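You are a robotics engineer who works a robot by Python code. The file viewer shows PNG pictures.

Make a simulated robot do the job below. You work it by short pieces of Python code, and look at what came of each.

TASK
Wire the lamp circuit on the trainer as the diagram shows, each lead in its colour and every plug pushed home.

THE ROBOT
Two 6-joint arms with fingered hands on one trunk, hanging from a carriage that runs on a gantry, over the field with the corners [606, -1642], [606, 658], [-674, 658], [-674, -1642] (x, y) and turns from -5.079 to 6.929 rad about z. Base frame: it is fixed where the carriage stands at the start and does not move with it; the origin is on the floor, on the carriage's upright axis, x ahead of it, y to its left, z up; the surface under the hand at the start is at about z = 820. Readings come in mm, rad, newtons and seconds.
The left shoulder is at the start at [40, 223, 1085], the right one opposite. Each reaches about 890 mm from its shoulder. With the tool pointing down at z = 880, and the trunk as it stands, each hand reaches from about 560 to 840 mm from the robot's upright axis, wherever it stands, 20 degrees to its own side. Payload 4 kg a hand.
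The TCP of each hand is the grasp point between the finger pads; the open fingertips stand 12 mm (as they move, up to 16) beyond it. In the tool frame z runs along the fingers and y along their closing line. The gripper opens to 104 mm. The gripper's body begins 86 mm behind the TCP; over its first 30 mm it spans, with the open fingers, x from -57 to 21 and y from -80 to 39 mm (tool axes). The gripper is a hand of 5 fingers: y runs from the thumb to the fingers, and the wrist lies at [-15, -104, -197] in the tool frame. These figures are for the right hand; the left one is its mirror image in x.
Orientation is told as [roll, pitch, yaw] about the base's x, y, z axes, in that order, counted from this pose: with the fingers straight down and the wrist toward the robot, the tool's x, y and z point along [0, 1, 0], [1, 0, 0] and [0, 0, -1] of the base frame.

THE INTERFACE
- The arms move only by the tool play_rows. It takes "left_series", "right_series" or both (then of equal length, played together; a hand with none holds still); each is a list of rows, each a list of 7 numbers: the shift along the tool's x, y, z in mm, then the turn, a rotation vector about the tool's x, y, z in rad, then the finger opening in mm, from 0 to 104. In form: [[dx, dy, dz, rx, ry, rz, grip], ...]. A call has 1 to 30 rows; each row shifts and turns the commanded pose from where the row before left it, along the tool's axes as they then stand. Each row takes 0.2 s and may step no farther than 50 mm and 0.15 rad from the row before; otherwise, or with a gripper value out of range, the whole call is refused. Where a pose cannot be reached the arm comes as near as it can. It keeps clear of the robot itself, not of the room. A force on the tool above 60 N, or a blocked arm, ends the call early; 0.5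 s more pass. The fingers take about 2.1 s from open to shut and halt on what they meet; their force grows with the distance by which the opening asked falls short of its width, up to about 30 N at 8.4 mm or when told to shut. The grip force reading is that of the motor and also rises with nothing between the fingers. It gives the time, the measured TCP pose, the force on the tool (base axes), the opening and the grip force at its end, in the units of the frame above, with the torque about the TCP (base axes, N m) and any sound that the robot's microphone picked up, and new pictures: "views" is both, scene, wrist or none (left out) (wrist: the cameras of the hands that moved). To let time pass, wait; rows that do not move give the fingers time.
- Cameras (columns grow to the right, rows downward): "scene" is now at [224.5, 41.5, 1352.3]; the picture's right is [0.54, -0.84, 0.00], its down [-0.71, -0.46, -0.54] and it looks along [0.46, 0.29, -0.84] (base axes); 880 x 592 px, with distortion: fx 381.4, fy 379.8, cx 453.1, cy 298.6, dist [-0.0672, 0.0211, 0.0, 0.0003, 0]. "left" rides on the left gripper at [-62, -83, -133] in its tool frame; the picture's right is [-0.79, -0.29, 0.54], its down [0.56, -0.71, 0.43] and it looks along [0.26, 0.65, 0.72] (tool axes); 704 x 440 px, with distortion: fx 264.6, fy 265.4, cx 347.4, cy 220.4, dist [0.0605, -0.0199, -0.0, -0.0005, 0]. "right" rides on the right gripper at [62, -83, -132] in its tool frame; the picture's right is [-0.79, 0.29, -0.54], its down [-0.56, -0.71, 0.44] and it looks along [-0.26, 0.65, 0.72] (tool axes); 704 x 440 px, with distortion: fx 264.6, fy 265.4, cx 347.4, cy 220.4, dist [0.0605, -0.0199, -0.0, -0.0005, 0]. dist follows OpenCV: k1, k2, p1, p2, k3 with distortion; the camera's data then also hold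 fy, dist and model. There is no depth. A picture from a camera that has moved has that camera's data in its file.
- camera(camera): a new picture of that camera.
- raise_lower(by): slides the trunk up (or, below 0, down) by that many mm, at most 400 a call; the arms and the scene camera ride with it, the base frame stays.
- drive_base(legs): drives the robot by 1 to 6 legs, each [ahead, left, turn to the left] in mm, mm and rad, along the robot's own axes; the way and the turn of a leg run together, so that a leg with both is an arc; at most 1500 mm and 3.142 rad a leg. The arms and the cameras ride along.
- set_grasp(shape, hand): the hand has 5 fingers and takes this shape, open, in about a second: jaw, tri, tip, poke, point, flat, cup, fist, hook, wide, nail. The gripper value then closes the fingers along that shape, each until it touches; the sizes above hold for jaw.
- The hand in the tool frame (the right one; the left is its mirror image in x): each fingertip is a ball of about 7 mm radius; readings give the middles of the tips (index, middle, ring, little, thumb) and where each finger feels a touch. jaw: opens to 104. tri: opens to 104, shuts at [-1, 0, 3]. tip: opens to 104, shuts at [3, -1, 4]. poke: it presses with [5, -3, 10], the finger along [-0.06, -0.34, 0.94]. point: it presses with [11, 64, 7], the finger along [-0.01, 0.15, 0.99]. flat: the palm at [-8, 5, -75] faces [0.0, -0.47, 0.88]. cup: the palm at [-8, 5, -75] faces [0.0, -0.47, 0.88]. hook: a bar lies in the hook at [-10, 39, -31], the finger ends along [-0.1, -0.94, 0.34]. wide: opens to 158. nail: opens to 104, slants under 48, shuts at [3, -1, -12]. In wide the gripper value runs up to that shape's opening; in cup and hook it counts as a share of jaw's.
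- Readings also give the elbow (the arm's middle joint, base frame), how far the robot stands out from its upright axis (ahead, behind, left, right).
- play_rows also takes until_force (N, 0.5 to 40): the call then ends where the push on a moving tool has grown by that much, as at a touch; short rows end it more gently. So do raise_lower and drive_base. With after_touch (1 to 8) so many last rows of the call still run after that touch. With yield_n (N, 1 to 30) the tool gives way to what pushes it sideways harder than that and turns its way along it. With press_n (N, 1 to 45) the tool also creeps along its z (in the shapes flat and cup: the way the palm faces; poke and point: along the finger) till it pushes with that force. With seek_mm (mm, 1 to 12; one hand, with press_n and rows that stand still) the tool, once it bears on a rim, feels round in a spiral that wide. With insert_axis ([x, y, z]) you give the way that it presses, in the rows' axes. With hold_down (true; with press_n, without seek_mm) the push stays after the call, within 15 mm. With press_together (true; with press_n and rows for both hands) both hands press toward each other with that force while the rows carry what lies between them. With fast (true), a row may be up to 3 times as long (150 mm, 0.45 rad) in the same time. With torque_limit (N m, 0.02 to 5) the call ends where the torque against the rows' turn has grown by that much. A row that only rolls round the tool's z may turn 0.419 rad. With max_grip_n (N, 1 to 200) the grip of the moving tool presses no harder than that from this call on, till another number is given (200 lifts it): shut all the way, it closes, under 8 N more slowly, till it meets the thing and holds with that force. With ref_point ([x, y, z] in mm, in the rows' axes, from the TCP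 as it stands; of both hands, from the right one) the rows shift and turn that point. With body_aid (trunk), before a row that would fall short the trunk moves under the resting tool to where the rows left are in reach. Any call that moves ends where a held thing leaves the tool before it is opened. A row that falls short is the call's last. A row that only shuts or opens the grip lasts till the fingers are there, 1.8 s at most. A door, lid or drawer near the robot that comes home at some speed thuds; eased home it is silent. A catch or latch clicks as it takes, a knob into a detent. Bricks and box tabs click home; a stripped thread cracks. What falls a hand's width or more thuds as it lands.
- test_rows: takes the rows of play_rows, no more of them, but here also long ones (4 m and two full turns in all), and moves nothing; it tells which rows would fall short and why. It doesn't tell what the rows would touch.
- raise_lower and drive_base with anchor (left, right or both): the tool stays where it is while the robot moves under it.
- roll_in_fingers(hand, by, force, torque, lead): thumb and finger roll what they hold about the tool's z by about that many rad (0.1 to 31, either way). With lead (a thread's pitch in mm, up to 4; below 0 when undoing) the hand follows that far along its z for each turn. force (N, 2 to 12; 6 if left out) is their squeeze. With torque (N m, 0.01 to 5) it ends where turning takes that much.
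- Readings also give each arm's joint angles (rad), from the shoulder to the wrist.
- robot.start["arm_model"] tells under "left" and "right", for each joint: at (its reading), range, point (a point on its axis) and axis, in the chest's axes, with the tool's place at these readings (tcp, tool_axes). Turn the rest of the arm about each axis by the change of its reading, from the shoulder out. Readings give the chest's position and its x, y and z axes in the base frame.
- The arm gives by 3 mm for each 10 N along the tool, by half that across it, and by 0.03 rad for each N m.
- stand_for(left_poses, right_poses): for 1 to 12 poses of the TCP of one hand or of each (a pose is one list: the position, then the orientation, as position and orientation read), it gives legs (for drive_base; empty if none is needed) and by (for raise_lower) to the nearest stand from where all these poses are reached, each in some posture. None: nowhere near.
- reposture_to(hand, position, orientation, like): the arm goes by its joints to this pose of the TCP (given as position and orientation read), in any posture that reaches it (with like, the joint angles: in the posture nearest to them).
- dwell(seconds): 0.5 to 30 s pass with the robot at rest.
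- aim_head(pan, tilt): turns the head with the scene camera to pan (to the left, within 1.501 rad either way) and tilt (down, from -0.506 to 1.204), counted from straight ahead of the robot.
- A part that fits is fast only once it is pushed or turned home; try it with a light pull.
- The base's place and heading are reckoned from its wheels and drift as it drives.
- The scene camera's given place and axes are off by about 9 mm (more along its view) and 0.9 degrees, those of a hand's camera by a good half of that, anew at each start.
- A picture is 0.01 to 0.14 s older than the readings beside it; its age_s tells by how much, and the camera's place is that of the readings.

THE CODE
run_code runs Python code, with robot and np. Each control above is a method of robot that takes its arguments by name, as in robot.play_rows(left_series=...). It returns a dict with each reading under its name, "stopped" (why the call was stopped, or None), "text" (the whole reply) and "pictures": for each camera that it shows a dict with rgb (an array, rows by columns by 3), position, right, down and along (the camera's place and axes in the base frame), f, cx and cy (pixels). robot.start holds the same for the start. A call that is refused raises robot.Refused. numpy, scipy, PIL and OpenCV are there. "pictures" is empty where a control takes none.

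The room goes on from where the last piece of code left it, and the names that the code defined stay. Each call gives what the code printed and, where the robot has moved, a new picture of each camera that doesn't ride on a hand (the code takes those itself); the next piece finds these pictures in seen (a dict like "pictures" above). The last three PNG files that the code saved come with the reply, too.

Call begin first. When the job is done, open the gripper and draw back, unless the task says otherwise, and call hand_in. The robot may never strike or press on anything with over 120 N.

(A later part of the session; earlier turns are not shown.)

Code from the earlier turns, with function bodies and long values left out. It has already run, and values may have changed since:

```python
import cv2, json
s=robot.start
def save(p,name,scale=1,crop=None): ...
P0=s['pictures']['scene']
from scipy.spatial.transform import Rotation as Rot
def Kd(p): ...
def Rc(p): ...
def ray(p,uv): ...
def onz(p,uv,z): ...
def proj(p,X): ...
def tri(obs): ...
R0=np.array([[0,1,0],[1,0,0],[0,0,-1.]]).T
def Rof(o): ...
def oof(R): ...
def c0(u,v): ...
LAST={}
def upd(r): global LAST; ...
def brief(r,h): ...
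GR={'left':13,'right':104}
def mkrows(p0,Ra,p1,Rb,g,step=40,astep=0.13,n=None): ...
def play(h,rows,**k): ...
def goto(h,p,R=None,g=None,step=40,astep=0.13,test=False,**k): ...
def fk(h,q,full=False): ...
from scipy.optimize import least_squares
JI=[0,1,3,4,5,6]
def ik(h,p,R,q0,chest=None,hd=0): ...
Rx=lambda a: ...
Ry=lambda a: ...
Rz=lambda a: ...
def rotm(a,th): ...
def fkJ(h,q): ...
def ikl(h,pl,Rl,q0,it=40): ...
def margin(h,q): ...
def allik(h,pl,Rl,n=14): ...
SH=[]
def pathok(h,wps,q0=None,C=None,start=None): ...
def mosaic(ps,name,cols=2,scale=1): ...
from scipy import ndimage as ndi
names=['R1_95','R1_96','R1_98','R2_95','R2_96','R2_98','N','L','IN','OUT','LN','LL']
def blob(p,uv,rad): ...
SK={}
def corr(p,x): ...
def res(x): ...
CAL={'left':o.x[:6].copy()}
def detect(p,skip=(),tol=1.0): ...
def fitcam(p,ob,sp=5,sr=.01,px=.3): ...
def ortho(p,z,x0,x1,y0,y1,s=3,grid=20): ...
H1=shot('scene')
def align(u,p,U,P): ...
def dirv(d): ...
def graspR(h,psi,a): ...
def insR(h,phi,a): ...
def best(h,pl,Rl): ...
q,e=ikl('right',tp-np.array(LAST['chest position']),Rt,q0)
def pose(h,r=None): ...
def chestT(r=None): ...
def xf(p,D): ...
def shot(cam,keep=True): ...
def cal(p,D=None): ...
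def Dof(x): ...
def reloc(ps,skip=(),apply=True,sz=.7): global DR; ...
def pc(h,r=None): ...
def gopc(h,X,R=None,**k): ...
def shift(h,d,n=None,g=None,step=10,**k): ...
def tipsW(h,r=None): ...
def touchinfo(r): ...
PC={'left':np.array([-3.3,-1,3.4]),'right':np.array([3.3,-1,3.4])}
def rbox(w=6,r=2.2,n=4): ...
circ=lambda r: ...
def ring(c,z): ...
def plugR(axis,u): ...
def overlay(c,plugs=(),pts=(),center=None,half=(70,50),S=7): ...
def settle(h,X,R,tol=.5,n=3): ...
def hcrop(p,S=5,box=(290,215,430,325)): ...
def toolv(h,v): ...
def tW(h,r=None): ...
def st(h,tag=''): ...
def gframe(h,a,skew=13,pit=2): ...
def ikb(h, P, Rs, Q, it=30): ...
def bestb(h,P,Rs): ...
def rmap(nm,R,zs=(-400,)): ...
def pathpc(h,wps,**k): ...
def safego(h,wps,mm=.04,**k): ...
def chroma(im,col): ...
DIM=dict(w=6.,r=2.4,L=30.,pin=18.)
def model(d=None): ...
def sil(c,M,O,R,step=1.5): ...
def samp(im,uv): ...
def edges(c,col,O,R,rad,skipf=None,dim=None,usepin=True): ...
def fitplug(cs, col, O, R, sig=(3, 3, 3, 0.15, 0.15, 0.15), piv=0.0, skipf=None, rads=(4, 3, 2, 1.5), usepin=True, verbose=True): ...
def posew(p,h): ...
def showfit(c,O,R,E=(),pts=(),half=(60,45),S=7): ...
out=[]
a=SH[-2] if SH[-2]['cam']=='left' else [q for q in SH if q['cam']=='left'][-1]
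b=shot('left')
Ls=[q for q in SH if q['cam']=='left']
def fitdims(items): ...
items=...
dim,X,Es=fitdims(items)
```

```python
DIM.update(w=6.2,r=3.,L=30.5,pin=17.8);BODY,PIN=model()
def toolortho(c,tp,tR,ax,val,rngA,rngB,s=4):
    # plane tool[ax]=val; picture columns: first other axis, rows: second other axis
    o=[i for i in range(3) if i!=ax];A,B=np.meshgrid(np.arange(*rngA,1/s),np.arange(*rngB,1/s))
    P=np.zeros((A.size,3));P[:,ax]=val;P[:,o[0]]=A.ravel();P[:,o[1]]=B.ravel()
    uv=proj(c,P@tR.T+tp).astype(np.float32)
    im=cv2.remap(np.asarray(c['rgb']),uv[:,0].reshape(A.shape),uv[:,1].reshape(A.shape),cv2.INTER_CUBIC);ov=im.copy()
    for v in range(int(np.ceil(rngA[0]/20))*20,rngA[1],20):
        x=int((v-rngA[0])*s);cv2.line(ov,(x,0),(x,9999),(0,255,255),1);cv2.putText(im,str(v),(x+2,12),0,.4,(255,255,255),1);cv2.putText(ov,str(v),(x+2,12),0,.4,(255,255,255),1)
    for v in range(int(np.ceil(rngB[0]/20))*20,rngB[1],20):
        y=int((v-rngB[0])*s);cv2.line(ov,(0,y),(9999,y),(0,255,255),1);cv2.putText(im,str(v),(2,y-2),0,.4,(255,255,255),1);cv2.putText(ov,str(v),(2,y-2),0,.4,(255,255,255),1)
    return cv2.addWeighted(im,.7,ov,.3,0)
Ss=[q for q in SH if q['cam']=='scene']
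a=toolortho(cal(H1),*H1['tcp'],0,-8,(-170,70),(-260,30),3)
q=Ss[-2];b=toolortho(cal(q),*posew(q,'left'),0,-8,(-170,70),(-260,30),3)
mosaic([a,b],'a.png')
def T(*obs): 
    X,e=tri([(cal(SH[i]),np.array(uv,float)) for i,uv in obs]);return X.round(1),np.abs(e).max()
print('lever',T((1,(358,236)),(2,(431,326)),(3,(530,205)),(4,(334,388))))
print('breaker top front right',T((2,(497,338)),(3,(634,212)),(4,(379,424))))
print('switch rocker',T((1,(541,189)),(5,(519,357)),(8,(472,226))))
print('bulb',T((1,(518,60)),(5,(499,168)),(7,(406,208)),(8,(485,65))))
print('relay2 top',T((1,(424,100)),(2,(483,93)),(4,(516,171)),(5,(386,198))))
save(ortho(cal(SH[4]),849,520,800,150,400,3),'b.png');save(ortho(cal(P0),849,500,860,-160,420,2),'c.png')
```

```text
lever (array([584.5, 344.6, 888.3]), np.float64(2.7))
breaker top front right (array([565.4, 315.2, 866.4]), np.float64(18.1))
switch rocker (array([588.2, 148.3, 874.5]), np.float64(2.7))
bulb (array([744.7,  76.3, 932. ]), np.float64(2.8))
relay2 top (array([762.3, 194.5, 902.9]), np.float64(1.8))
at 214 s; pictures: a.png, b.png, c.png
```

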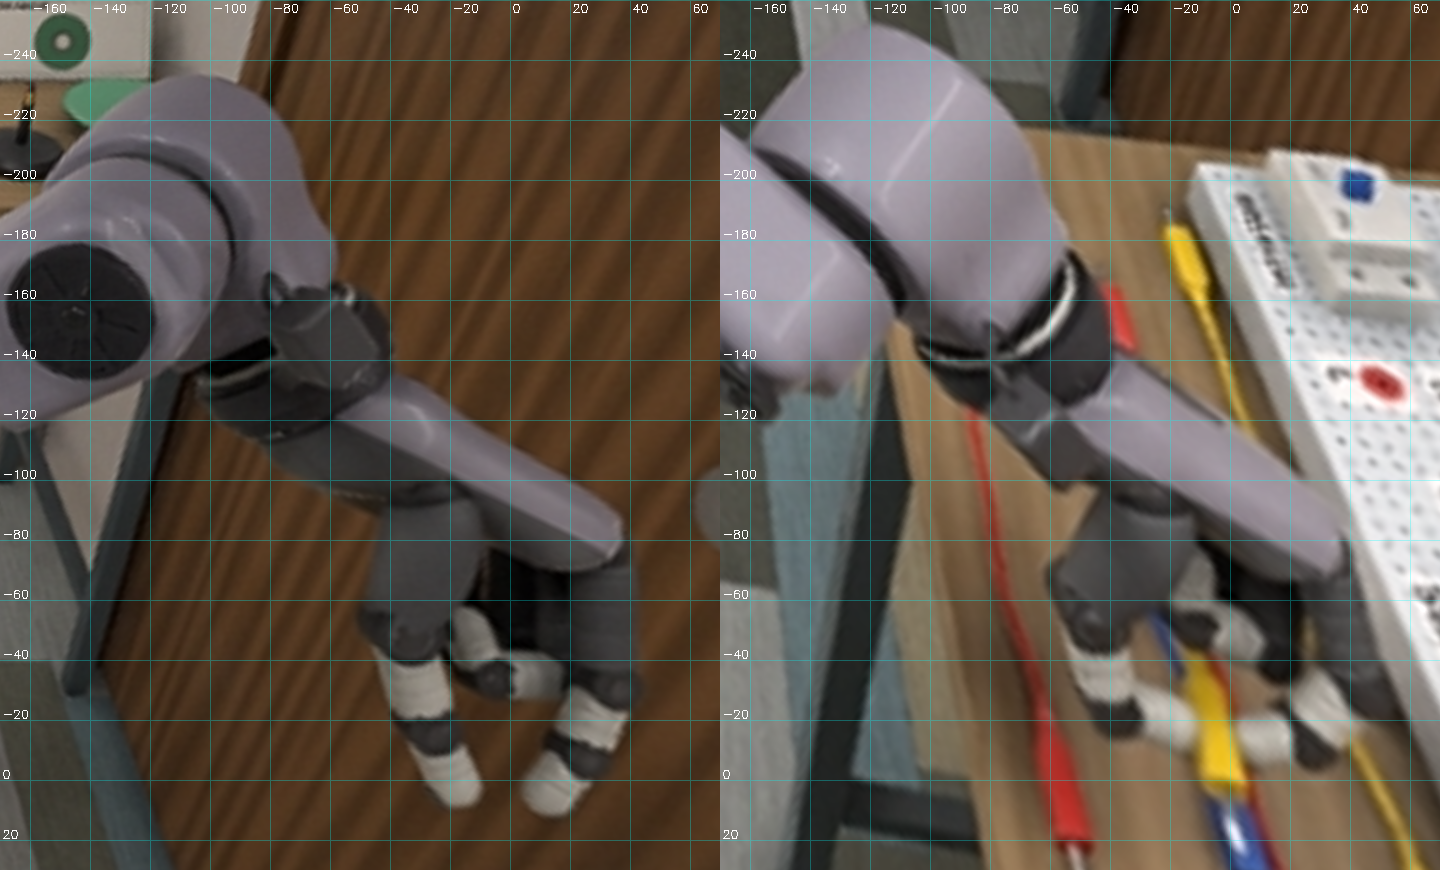

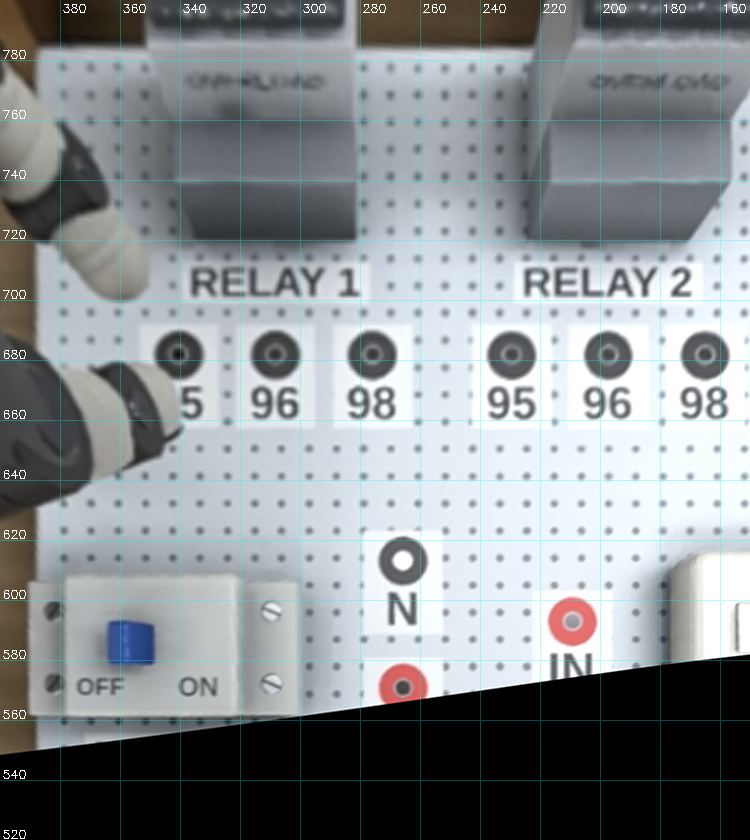

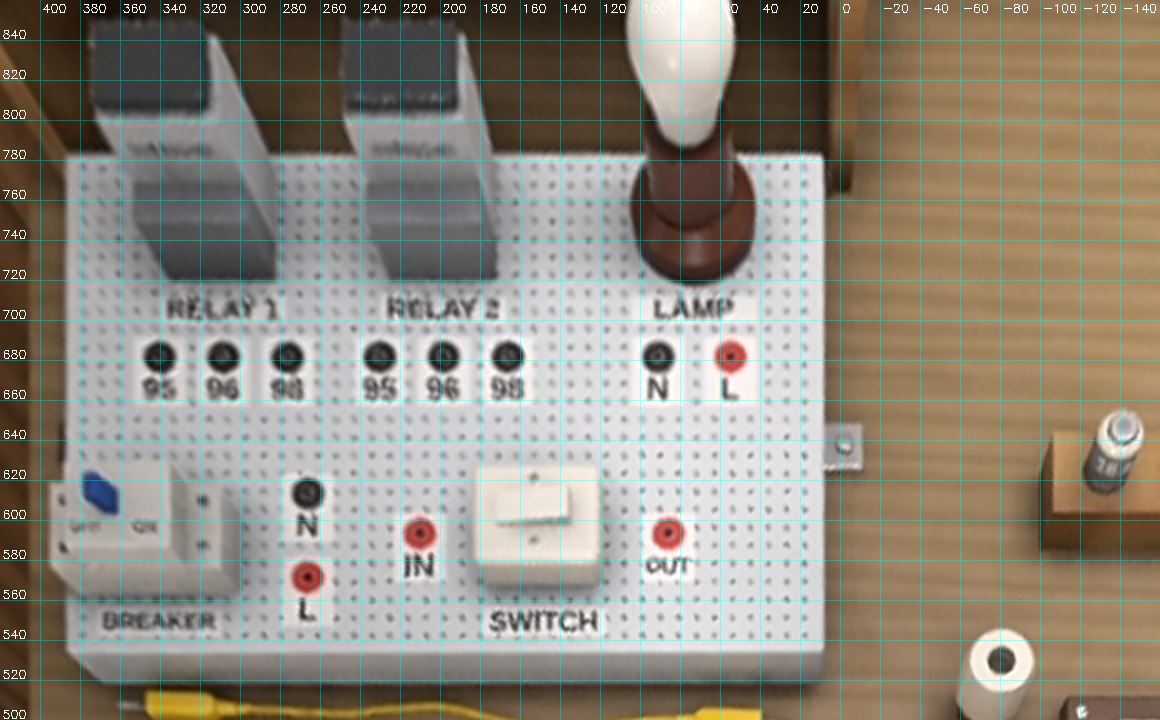

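```python
def chain(*j,n=3):
    out=[]
    for a,b in zip(j[:-1],j[1:]):
        for t in np.linspace(0,1,n,endpoint=False): out.append(np.array(a)*(1-t)+np.array(b)*t)
    return out+[np.array(j[-1],float)]
def handS(h,shape,g=8):
    e=(g-8)/2
    if shape=='nail':
        I=chain((-7,9+e,-12,7),(-8,28+e,-14,8),(-10,43+e*.6,-30,9),(-12,30,-72,12));Th=chain((0,-13-e,-13,7.5),(0,-36-e,-20,9),(0,-42-e*.6,-48,12),(-3,-30,-78,19))
    else:
        I=chain((-7,10+e,4,7),(-8,22+e,-9,8),(-10,33+e*.7,-30,9),(-12,30,-72,12));Th=chain((0,-12-e,3,7.5),(0,-24-e*.8,-14,9),(0,-33-e*.5,-48,12),(-3,-28,-78,19))
    if shape=='tri': M=chain((9,10+e,4,7),(9,22+e,-9,8),(10,33+e*.7,-30,9),(10,30,-74,12))
    else: M=chain((10,-4,-48,7),(10,5,-33,8),(10,26,-33,9),(10,30,-74,12))
    C=chain((27,-7,-56,7),(28,3,-39,8),(29,22,-38,9),(29,26,-78,11))+chain((42,-10,-62,7),(44,-1,-47,8),(46,15,-45,9),(47,18,-84,11))
    Pm=[(x,y,z,r) for x in(-8,16,40) for y,z,r in[(20,-82,15),(-5,-95,17),(-30,-108,19),(-52,-122,20)]]+[(15,-70,-140,40),(-68,-93,-146,24),(15,-104,-197,50)]
    S=np.array(I+Th+M+C+[np.array(p,float) for p in Pm])
    if h=='right':S[:,0]*=-1
    return S
BOX=dict(table=(376,900,-1100,415,700,819),board=(533,783,8,388,800,849),brk=(562,604,301,379,800,869),brk2=(562,604,313,367,800,881),lever=(576,592,335,356,800,895),sw=(568,618,118,178,800,868),rocker=(580,602,130,166,800,877),
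 r1a=(720,740,282,336,800,876),r1b=(738,780,282,336,800,906),r2a=(720,740,171,225,800,876),r2b=(738,780,171,225,800,906),lampb=(722,776,46,100,800,864),lamp=(728,770,52,96,800,950),easel=(765,900,-15,400,890,960),easel2=(790,900,-15,400,890,1250),
 cap=(487,523,-93,-57,800,868),fuse=(420,510,-320,-110,800,885),holder=(580,615,-260,-98,800,880),wall=(860,1200,-2000,1500,0,3000))
def boxd(S,boxes):
    out={}
    for n,b in boxes.items():
        lo=np.array(b[0::2]);hi=np.array(b[1::2]);q=np.maximum(lo-S[:,:3],S[:,:3]-hi)
        d=np.linalg.norm(np.maximum(q,0),axis=1)+np.minimum(q.max(1),0)-S[:,3];out[n]=d.min()
    return out
def armS(h,q,C):
    pts=fkJ(h,q)[3]@C[1].T+C[0]
    S=chain(np.r_[pts[1],65],np.r_[pts[2],58],n=6)+chain(np.r_[pts[2],58],np.r_[pts[3],45],n=2)
    p,R,J,P_=fkJ(h,q);a5=J[3:,3];w=P_[4];foot=P_[3]+a5*((w-P_[3])@a5)
    S+=chain(np.r_[pts[3],42],np.r_[C[1]@foot+C[0],42],n=5)
    a6=J[3:,4];S+=[np.r_[C[1]@(foot+(foot-w)*.25)+C[0],45]]
    return np.array(S)
def hW(h,shape,p,R,g=8):
    S=handS(h,shape,g);return np.c_[S[:,:3]@R.T+p,S[:,3]]
def ssd(A,B): return (np.linalg.norm(A[:,None,:3]-B[None,:,:3],axis=2)-A[:,3][:,None]-B[:,3][None]).min()
def near(d,lim=25): return {k:round(float(v)) for k,v in sorted(d.items(),key=lambda t:t[1]) if v<lim}
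def occl(a,b,S):
    v=b-a;t=np.clip(((S[:,:3]-a)@v)/(v@v),0,1);return (np.linalg.norm(a+t[:,None]*v-S[:,:3],axis=1)-S[:,3]).min()
for phi in [-30,-45,-60]:
    R=insR('left',phi,24);X=SK['L']+[0,0,17];S=hW('left','nail',X-R@PC['left'],R);print(phi,near(boxd(S,BOX),30))
CAMT={}
for h in ['left','right']:
    p=s['pictures'][h];tp,tR=np.array(s[h+'_position']),Rof(s[h+'_orientation']);CAMT[h]=(tR.T@(p['position']-tp),tR.T@Rc(p))
def camuv(h,p,R,X):
    Y=(X-(p+R@CAMT[h][0]))@(R@CAMT[h][1]);return np.array([347+265*Y[0]/Y[2],220+265*Y[1]/Y[2]]),Y[2]
def findobs(h,target,C,other,azr,elr=(12,27),N=2500,shape='tip',dr=(230,450),top=5,seed=0):
    rg=np.random.default_rng(seed);cand=[];sg=1 if h=='right' else -1
    while len(cand)<N:
        az=rg.uniform(*azr);el=np.radians(rg.uniform(*elr));d=rg.uniform(*dr);cp=target+d*(dirv(az)*np.cos(el)+[0,0,np.sin(el)])
        u=347-sg*rg.uniform(50,260);v=rg.uniform(50,390);y=np.array([(u-347)/265,(v-220)/265,1]);y=CAMT[h][1]@y/np.linalg.norm(y)
        w=(target-cp)/d;R=Rot.from_rotvec(w*rg.uniform(-np.pi,np.pi)).as_matrix()@Rot.align_vectors([w],[y])[0].as_matrix()
        if (C[1].T@R@[0,.6,.8])[0]<-.3 : continue
        p=cp-R@CAMT[h][0]
        cand.append((p,R,d,az,np.degrees(el),cp))
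    B,Q,SV=bestb(h,[C[1].T@(c[0]-C[0]) for c in cand],[C[1].T@c[1] for c in cand]);out=[]
    for c,b,q,sv in zip(cand,B,Q,SV):
        if b<.1 or sv<.08:continue
        S=np.vstack([hW(h,shape,c[0],c[1]),armS(h,q,C)]);cl=min(boxd(S,BOX).values());co=ssd(S,other);oc=occl(c[5],target,other)
        if cl>40 and co>50 and oc>2: out.append((c[2]-100*min(b,.3),c,b,q,cl,co,oc))
    out.sort(key=lambda t:t[0])
    for o in out[:top]:print('d',round(o[1][2]),'az',round(o[1][3]),'el',round(o[1][4]),'m',round(o[2],2),'cl',np.round(o[4:]),'p',o[1][0].round(),np.degrees(oof(o[1][1])).round(),o[3][JI])
    return out
RI=insR('left',-50,24);XI=SK['L']+[0,0,36]
for hd,rel in [(35,(640,170)),(30,(650,200)),(40,(680,130))]:
    C=(np.r_[(XI-Rz(hd)@[rel[0],rel[1],0])[:2],1235],Rz(hd));p=XI-RI@PC['left']
    B,Q,SV=bestb('left',[C[1].T@(p-C[0])],[C[1].T@RI]);Sl=np.vstack([hW('left','nail',p,RI),armS('left',Q[0],C)])
    print('base',C[0],hd,B,Q[0][JI],SV,near(boxd(armS('left',Q[0],C),BOX),80))
    o=findobs('right',SK['L']+[0,0,2],C,Sl,(-110,-20),top=3)
```

```text
-30 {'table': 1, 'board': 7, 'brk': 21, 'sw': 21, 'rocker': 28}
-45 {'table': 1, 'board': 7, 'brk': 15, 'brk2': 26, 'sw': 26}
-60 {'table': 1, 'board': 7, 'brk': 8, 'brk2': 16}
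base [ 144.22 -240.3  1235.  ] 35 [0.41] [ 0.23  0.    1.73  0.84 -0.82 -1.9 ] [0.35] {}
d 239 az -73 el 26 m 0.11 cl [45. 63. 12.] p [645. 223. 992.] [-63. -30. 149.] [ 0.64 -0.29  1.34  1.1  -1.17 -1.99]
d 270 az -71 el 23 m 0.15 cl [43. 81. 15.] p [670. 198. 971.] [-55. -26. 143.] [ 0.65 -0.26  1.35  1.   -1.22 -1.88]
d 426 az -90 el 18 m 0.14 cl [ 54. 154.  22.] p [ 461.  -11. 1002.] [-137.   53.  146.] [-0.16 -0.23  2.37  1.18 -1.63  2.62]
base [ 108.05 -232.16 1235.  ] 30 [0.44] [ 0.24  0.04  1.71  0.79 -0.75 -1.83] [0.34] {}
d 239 az -73 el 26 m 0.11 cl [55. 63. 12.] p [645. 223. 992.] [-63. -30. 149.] [ 0.78 -0.3   1.08  1.19 -1.16 -2.11]
d 270 az -71 el 23 m 0.14 cl [43. 81. 15.] p [670. 198. 971.] [-55. -26. 143.] [ 0.79 -0.26  1.09  1.08 -1.2  -2.  ]
d 285 az -74 el 23 m 0.13 cl [47. 63. 15.] p [ 589.  166. 1010.] [-80.  -6. 171.] [ 0.64 -0.27  1.4   1.23 -1.54 -2.46]
base [ 133.62 -270.64 1235.  ] 40 [0.35] [ 0.38 -0.05  1.54  0.9  -0.85 -2.02] [0.35] {}
d 239 az -73 el 26 m 0.19 cl [50. 63. 12.] p [645. 223. 992.] [-63. -30. 149.] [ 0.68 -0.21  1.29  1.15 -1.09 -1.99]
d 270 az -71 el 23 m 0.22 cl [43. 81. 15.] p [670. 198. 971.] [-55. -26. 143.] [ 0.68 -0.18  1.3   1.03 -1.15 -1.87]
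d 295 az -71 el 23 m 0.18 cl [46. 56. 14.] p [647. 175. 935.] [-46.  -9. 151.] [ 0.73 -0.22  1.28  0.79 -1.45 -1.91]
at 214 s; pictures: none, as the robot has not moved
```

```python
SHP={'left':'nail','right':'tip'}
def bodyS(h,q=None,C=None):
    C=C or chestT();q=np.array(LAST[h+'_joint angles']) if q is None else q
    p,R,J,_=fkJ(h,q);return np.vstack([hW(h,SHP[h],C[1]@p+C[0],C[1]@R,max(8,GR[h])),armS(h,q,C)])
def check(h,wps,extra={},lim=25,show=True,ign=()):
    c,Rc_=C=chestT();q=np.array(LAST[h+'_joint angles']);p0,Ra=pose(h);oth=bodyS('left' if h=='right' else 'right');ok=True;res=[]
    for p1,Rb in wps:
        p1=np.array(p1,float);rv=Rot.from_matrix(Ra.T@Rb).as_rotvec()
        n=max(1,int(max(np.linalg.norm(p1-p0)/20,np.linalg.norm(rv)/.1)));m=9;em=0;sv=9;cl={};dq=0
        for i in range(1,n+1):
            p=p0+(p1-p0)*i/n;R=Ra@Rot.from_rotvec(rv*i/n).as_matrix();qo=q
            q,e=ikl(h,Rc_.T@(p-c),Rc_.T@R,q,20);m=min(m,margin(h,q));em=max(em,e);sv=min(sv,np.linalg.svd(fkJ(h,q)[2],compute_uv=False)[-1]);dq=max(dq,np.abs(q-qo).max())
            S=np.vstack([hW(h,SHP[h],p,R,max(8,GR[h])),armS(h,q,C)]);d=boxd(S,{**BOX,**extra});d['other']=ssd(S,oth)
            for k,v in d.items():
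                if k not in ign: cl[k]=min(cl.get(k,9e9),v)
        good=m>.03 and em<.002 and dq<.6;ok&=good;res.append(min(cl.values()))
        if show or not good:print('ok ' if good else 'BAD','m%.2f e%.3f sv%.2f'%(m,em,sv),q[JI].round(1),near(cl,lim))
        p0,Ra=p1,Rb
    return ok,min(res)
def go(h,wps,cl=5,extra={},ign=(),show=False,**k):
    ok,c=check(h,wps,extra,show=show,ign=ign)
    if not ok or c<cl:
        check(h,wps,extra,ign=ign);raise RuntimeError('path not ok')
    for p,R in wps:
        r=goto(h,p,R,**k)
        if 'out of reach' in r['text'] or r['stopped']:
            print([l for l in r['text'].split('\n') if 'reach' in l]);raise RuntimeError('fell short')
    return r
def P2T(h,wps): return [(np.array(X,float)-R@PC[h],R) for X,R in wps]
def checkdrive(x,y,hd,anchor=(),z=None,n=10):
    c0_,R0c=chestT();h0=np.arctan2(R0c[1,0],R0c[0,0]);q={h:np.array(LAST[h+'_joint angles']) for h in['left','right']};ok=True;cl={};mm=9
    for i in range(1,n+1):
        t=i/n;C=(c0_+(np.array([x,y,c0_[2] if z is None else z])-c0_)*t,Rz(np.degrees(h0)*(1-t)+hd*t));S={}
        for h in q:
            if h in anchor:
                p,R=pose(h);q[h],e=ikl(h,C[1].T@(p-C[0]),C[1].T@R,q[h],20);ok&=e<.002;mm=min(mm,margin(h,q[h]))
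            S[h]=bodyS(h,q[h],C)
            for k,v in boxd(S[h],BOX).items(): cl[h[0]+':'+k]=min(cl.get(h[0]+':'+k,9e9),v)
        cl['arms']=min(cl.get('arms',9e9),ssd(S['left'],S['right']))
    print('drive ok' if ok else 'drive BAD','margin %.2f'%mm,near(cl,60));return ok
def drive(x,y,hd,**k):
    c,R=chestT();h0=np.arctan2(R[1,0],R[0,0]);d=R.T@(np.array([x,y,c[2]])-c);dh=np.radians(hd)-h0
    # a leg is an arc: turn the chord back by half the turn
    v=Rz(-np.degrees(dh/2))@d*((dh/2)/np.sin(dh/2) if abs(dh)>1e-3 else 1)
    r=upd(robot.drive_base(legs=[[float(v[0]),float(v[1]),float(dh)]],**k));c,R=chestT();print('base',c,np.degrees(np.arctan2(R[1,0],R[0,0])).round(1),r['stopped']);return r
Cn=(np.array([134,-271,1235.]),Rz(40));C=chestT()
OBS=(np.array([665,170,985.]),Rof(np.radians([-55,-26,143])))
pl_=Cn[1].T@(OBS[0]-Cn[0])+[-60,-110,90];Rl_=Cn[1].T@OBS[1]
w=[(C[0]+[600,-250,-150],Rz(50)@Rx(30)@R0),(C[0]+C[1]@pl_,C[1]@Rl_)]
print(check('right',w,lim=80))
```

```text
BAD m0.00 e0.085 sv0.33 [ 1.1  0.3  1.2  1.2 -2.  -0.2] {}
BAD m0.00 e0.023 sv0.40 [ 0.6  0.1  1.9  1.2 -1.3 -1.4] {}
(np.False_, np.float64(146.94364071240327))
at 214 s; pictures: none, as the robot has not moved
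```

```python
def jpath(h,p,R,seed=None,n=6,C=None):
    C=C or chestT();q0=np.array(LAST[h+'_joint angles'])
    if seed is None:
        B,Q,_=bestb(h,[C[1].T@(p-C[0])],[C[1].T@R]);assert B[0]>0;q1=Q[0]
    else:
        q1,e=ikl(h,C[1].T@(p-C[0]),C[1].T@R,seed);assert e<1e-3
    w=[]
    for t in np.linspace(0,1,n+1)[1:]:
        a,b,_,_=fkJ(h,q0+(q1-q0)*t);w.append((C[1]@a+C[0],C[1]@b))
    w[-1]=(np.array(p,float),R);return w
pl_=Cn[1].T@(OBS[0]-Cn[0])+[-50,-110,60]
w=jpath('right',C[0]+C[1]@pl_,C[1]@Rl_,seed=[.6,0,0,1.7,1.2,-1.3,-1.5])
print(check('right',w,lim=80))
go('right',w,cl=50)
print(LAST['right_joint angles'])
checkdrive(134,-271,40,anchor=('left',))
```

```text
ok  m0.48 e0.000 sv0.30 [ 0.6  0.8  1.9  1.3 -1.5  0.3] {}
ok  m0.52 e0.000 sv0.36 [ 0.6  0.6  1.9  1.3 -1.5 -0.1] {}
ok  m0.56 e0.000 sv0.41 [ 0.6  0.5  1.9  1.3 -1.4 -0.5] {}
ok  m0.60 e0.000 sv0.45 [ 0.6  0.4  1.8  1.3 -1.4 -0.8] {}
ok  m0.64 e0.000 sv0.45 [ 0.5  0.3  1.8  1.2 -1.3 -1.2] {}
ok  m0.54 e0.000 sv0.43 [ 0.5  0.1  1.8  1.2 -1.3 -1.5] {}
(np.True_, np.float64(142.26324386375805))
[0.541, 0.138, 0.0, 1.796, 1.241, -1.304, -1.539]
drive ok margin 0.18 {'r:fuse': 14}
at 221 s; pictures: scene
```

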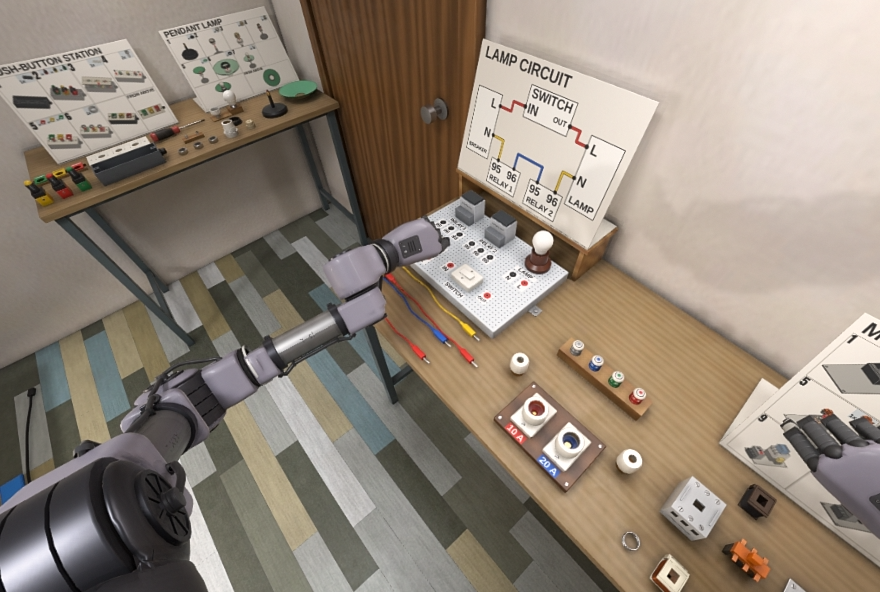

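```python
r=upd(robot.raise_lower(by=55,anchor='left'));st('left')
assert checkdrive(134,-271,40,anchor=('left',))
r=drive(134,-271,40,anchor='left');st('left');print(r['text'])
r=upd(robot.aim_head(pan=0.25,tilt=0.95))
a=shot('right');save(a,'a.png',2)
```

```text
pc [541.58 218.37 959.89] F [-0.2 -0.1  0.1] g 4.4 13.6 tips [[547.9, 211.6, 958.8], [532.7, 227.3, 959.7]] touch [(0, [546.1, 214.1, 958.4]), (4, [537.8, 224.6, 958.8])]  
drive ok margin 0.21 {}
base [ 134.84 -272.11 1287.23] 39.6 None
 pc [545.03 214.74 960.45] F [-0.4  0.1  0.6] g 4.4 13.7 tips [[551.3, 207.9, 959.3], [536.2, 223.7, 960.3]] touch [(0, [549.2, 211.6, 959.5]), (4, [541.0, 220.3, 958.4])]  
time: 228.3
left_position: [554.9, 223.9, 960.8]
left_orientation: [1.122, -0.223, -0.728]
left_contact_force: [-0.4, 0.1, 0.6]
left_ft_torque: [0.0, -0.04, 0.01]
left_grip_width: 4.4
left_finger_force: 13.7
left_shape: nail
left_fingertips: [[-7.0, 7.4, -11.9], [10.3, -2.6, -59.5], [27.1, -3.6, -65.0], [43.9, -6.8, -69.8], [-1.1, -13.6, -12.8]]
left_touch: [[-5.5, 3.6, -11.1], -, -, -, [-3.6, -8.3, -10.8]]
left_joint angles: [0.218, -0.19, 0.0, 1.813, 0.628, -0.909, -1.864]
left_elbow: [140.5, -57.5, 965.6]
right_position: [699.4, 49.5, 1099.8]
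right_orientation: [-0.961, -0.455, 2.486]
right_contact_force: [0.8, 0.0, 0.2]
right_ft_torque: [0.01, -0.01, 0.0]
right_grip_width: 14.0
right_finger_force: 0.0
right_shape: tip
right_fingertips: [[7.4, 13.1, 4.2], [-9.5, -4.2, -46.4], [-26.0, -7.1, -55.2], [-41.2, -9.7, -62.1], [-0.8, -15.8, 2.1]]
right_joint angles: [0.543, 0.138, 0.0, 1.798, 1.241, -1.306, -1.534]
right_elbow: [490.3, -323.8, 1014.0]
trunk travel left (down, up): [-622.0, 178.0]
robot x, y, heading: [134.0, -269.9, 0.691]
stands out: [659.0, 94.0, 288.0, 345.0]
chest position: [134.1, -270.7, 1289.2]
chest axes: [[0.7718, 0.6359, 0.0], [-0.6359, 0.7718, 0.0001], [0.0001, -0.0001, 1.0]]
head pan, tilt: [0.85, 0.899]
at 230 s; pictures: scene, a.png
```

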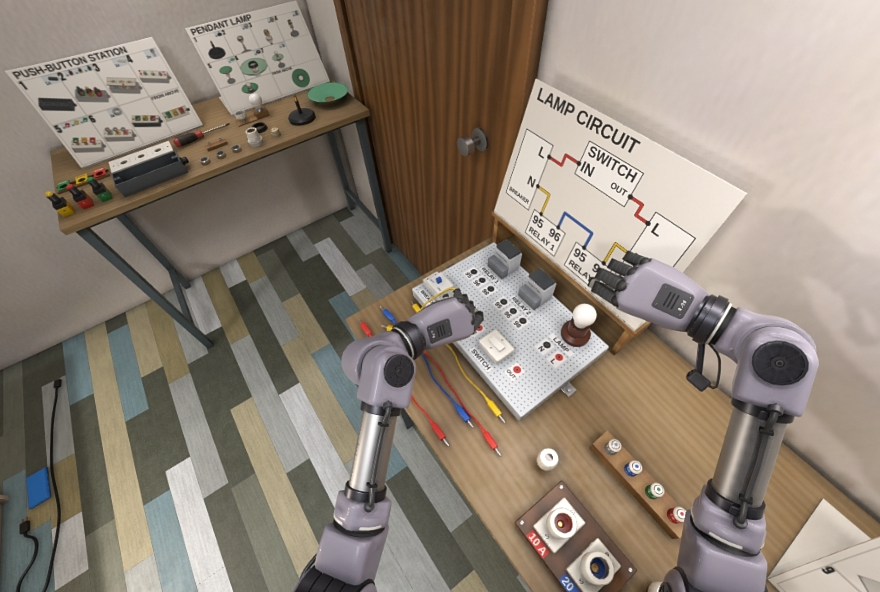

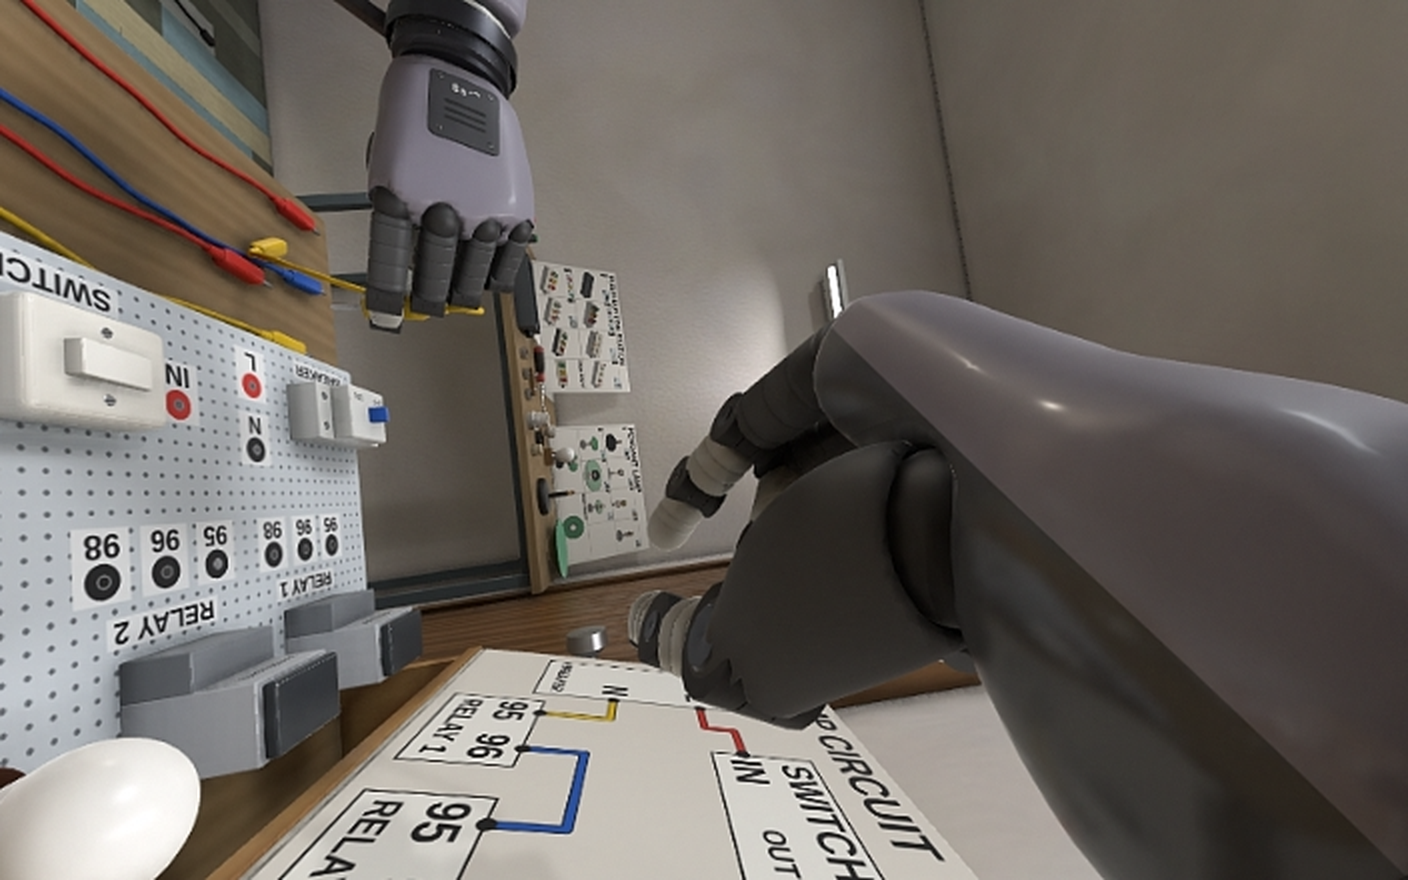

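```python
ps=[shot('scene'),shot('left')]
for p in ps: print({n:np.round(b-proj(cal(p),SK[n])[0],1).tolist() for n,b in detect(cal(p),tol=2).items()})
CAL['right']=np.zeros(6)
RS=[shot('right')]
print({n:np.round(b-proj(cal(RS[0]),SK[n])[0],1).tolist() for n,b in detect(cal(RS[0]),tol=2).items()})
save(overlay(cal(ps[0]),[],[SK[n] for n in names],(620,200,849),(130,110),4),'a.png')
save(overlay(cal(ps[1]),[],[SK[n] for n in names],(620,200,849),(130,200),2),'b.png')
```

```text
{'R1_95': [-0.1, 0.6], 'R1_96': [-0.1, 0.8], 'R1_98': [-0.1, 0.8], 'R2_95': [-0.2, 0.7], 'R2_96': [0.1, 0.6], 'R2_98': [-0.1, 0.6], 'OUT': [0.1, 0.6], 'LN': [0.0, 0.6], 'LL': [0.0, 0.7]}
{'N': [1.8, 1.0], 'L': [2.6, 1.1], 'IN': [2.2, 0.6], 'OUT': [2.5, -0.9]}
{'R2_98': [-1.9, -7.1]}
at 230 s; pictures: a.png, b.png
```

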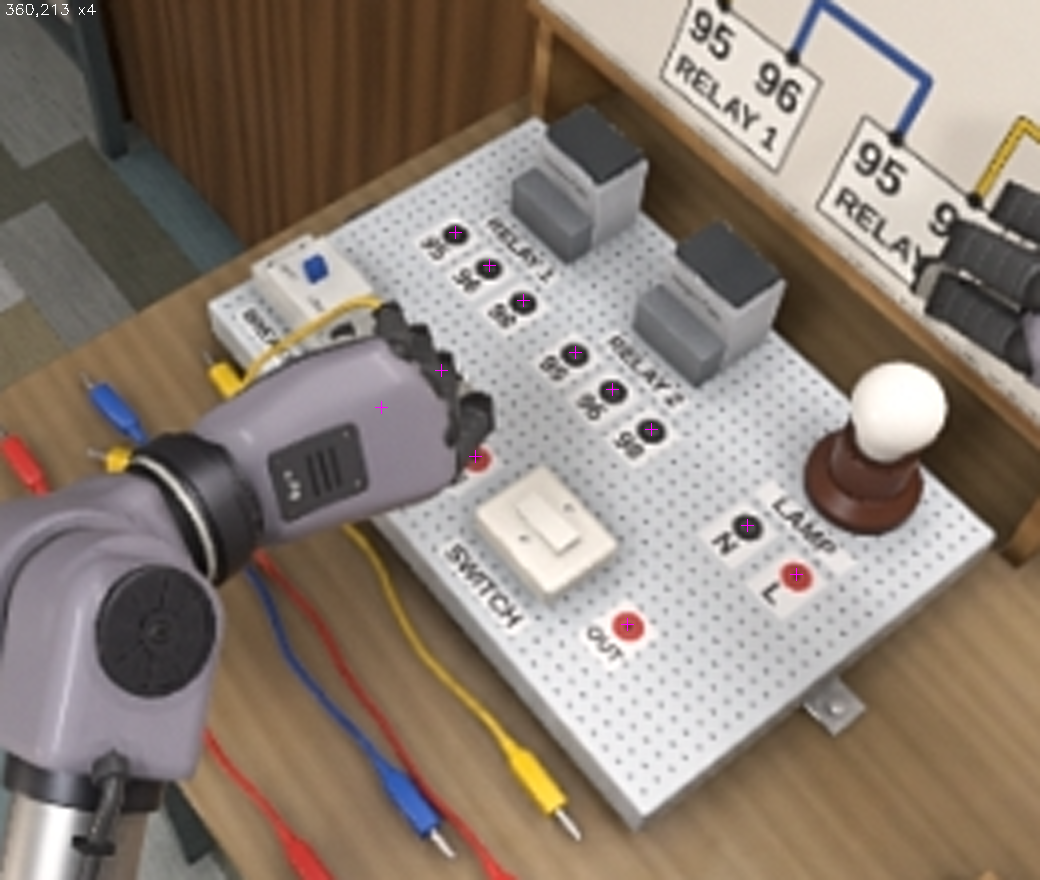

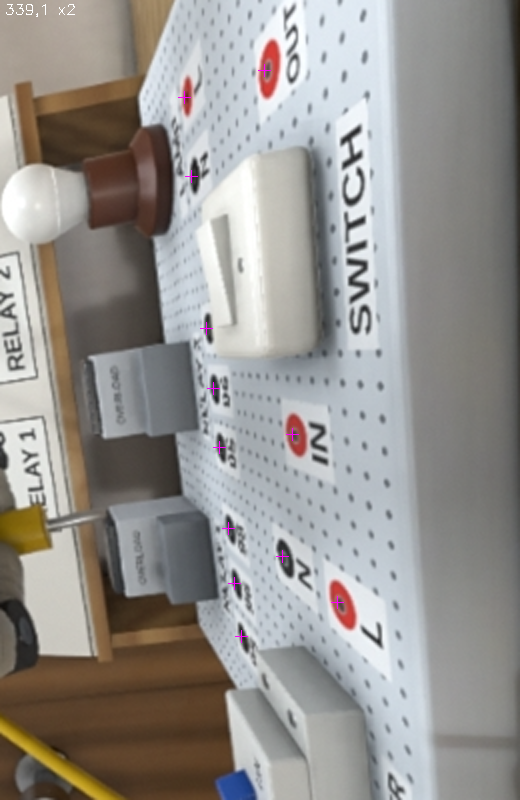

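```python
p0,Rr=pose('right')
w=[(np.array([620,60,1080.]),Rz(12)@Rot.from_rotvec(np.radians(25)*dirv(200)).as_matrix()@Rr),(np.array([640,90,1020.]),Rz(-10)@Rot.from_rotvec(np.radians(-15)*dirv(110)).as_matrix()@Rr),OBS]
print(check('right',w,lim=70))
for x in w:
    go('right',[x],cl=30);upd(robot.dwell(seconds=.5));RS.append(shot('right'))
m0=dict(R2_98=(51,291),R2_96=(83,286),R2_95=(108,282),R1_98=(137,276),R1_96=(152,274),R1_95=(166,272),N=(128,225),L=(126,193),IN=(89,202))
x,e=fitcam(cal(RS[0]),{n:np.array(v,float) for n,v in m0.items()},6,.01,.6);print(x,e);CAL['right']=x
mosaic([overlay(cal(p),[],[SK[n] for n in names],(620,200,849),(352,220),1) for p in RS],'a.png')
```

```text
ok  m0.11 e0.000 sv0.43 [ 0.6 -0.2  1.9  0.8 -1.9 -1.6] {}
ok  m0.17 e0.000 sv0.41 [ 0.3 -0.2  1.9  0.8 -1.1 -1.9] {'fuse': 50}
ok  m0.20 e0.000 sv0.39 [ 0.6 -0.2  1.3  1.1 -1.2 -1.9] {'fuse': 48, 'easel2': 52, 'other': 53, 'lamp': 59}
(np.True_, np.float64(48.41319823587001))
["right hand out of reach, approached as far as the arm can: row 4 (row 4: the arm would meet the robot's body; short by 5.0 mm and 0.052 rad)"]
Traceback (most recent call last):
  File "code44", line 6, in <module>
    go('right',[x],cl=30);upd(robot.dwell(seconds=.5));RS.append(shot('right'))
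    ~~^^^^^^^^^^^^^^^^^^^
  File "code40", line 28, in go
    print([l for l in r['text'].split('\n') if 'reach' in l]);raise RuntimeError('fell short')
                                                              ^^^^^^^^^^^^^^^^^^^^^^^^^^^^^^^^
RuntimeError: fell short
at 233 s; pictures: scene
```

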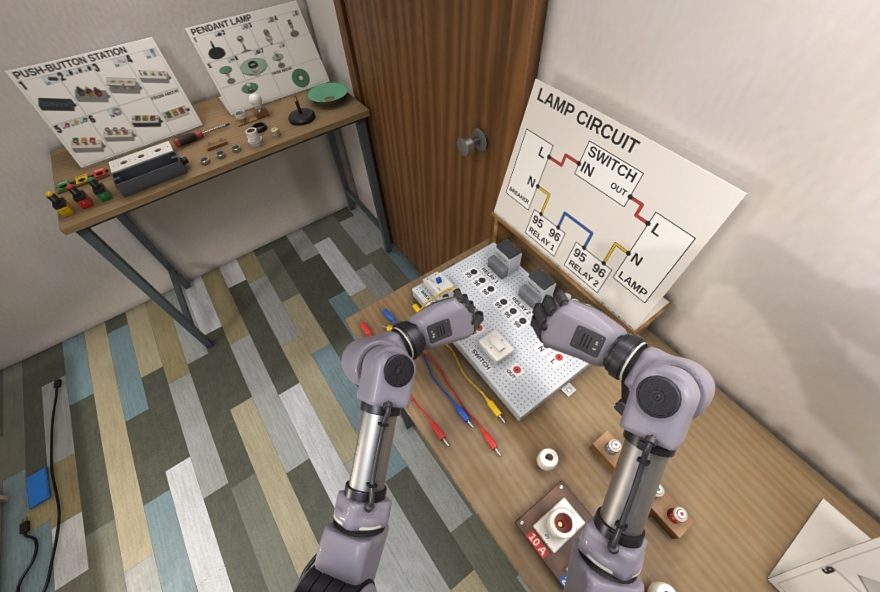

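```python
def rtest(h,wps):
    p0,Ra=pose(h);rows=[]
    for p,R in wps:
        n=max(1,int(np.ceil(max(np.linalg.norm(p-p0)/80,np.linalg.norm(Rot.from_matrix(Ra.T@R).as_rotvec())/.3))))
        rows+=mkrows(p0,Ra,np.array(p,float),R,GR[h],n=n);p0,Ra=np.array(p,float),R
    t=robot.test_rows(**{h+'_series':rows[:30]})['text']
    return ('fall short' not in t),t.split('\n')[0]
def go(h,wps,cl=5,extra={},ign=(),show=False,**k):
    wps=[(np.array(p,float),R) for p,R in wps]
    ok,c=check(h,wps,extra,show=show,ign=ign)
    if not ok or c<cl:
        check(h,wps,extra,ign=ign);raise RuntimeError('path not ok')
    ok,t=rtest(h,wps)
    if not ok: raise RuntimeError(t)
    for p,R in wps:
        r=goto(h,p,R,**k)
        if 'out of reach' in r['text'] or r['stopped']:
            print([l for l in r['text'].split('\n') if 'reach' in l]);raise RuntimeError('fell short')
    return r
print(LAST['right_joint angles']);upd(robot.dwell(seconds=.5));RS.append(shot('right'))
O2=(np.array([672,150,1005.]),OBS[1])
print(rtest('right',[O2]));check('right',[O2],lim=80)
m0=dict(R2_98=(51,291),R2_96=(83,286),R2_95=(108,282),R1_98=(137,276),R1_96=(152,274),R1_95=(166,272),N=(128,225),L=(126,193),IN=(89,202))
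x,e=fitcam(cal(RS[0]),{n:np.array(v,float) for n,v in m0.items()},6,.01,.6);print(x,e);CAL['right']=x
mosaic([overlay(cal(p),[],[SK[n] for n in names],(620,200,849),(352,220),1) for p in RS],'a.png')
```

```text
[0.354, -0.209, 0.0, 1.922, 0.792, -1.347, -1.82]
(True, 'every row is in reach')
ok  m0.21 e0.000 sv0.41 [ 0.6 -0.1  1.4  1.1 -1.2 -1.9] {'fuse': 49, 'easel2': 52, 'lamp': 62, 'other': 74, 'easel': 79}
[ 8.95 -6.29  6.72  0.   -0.   -0.  ] [0.15 0.18 0.34 0.95 0.48 0.32 0.36 0.35 0.17]
at 233 s; pictures: scene, a.png
```

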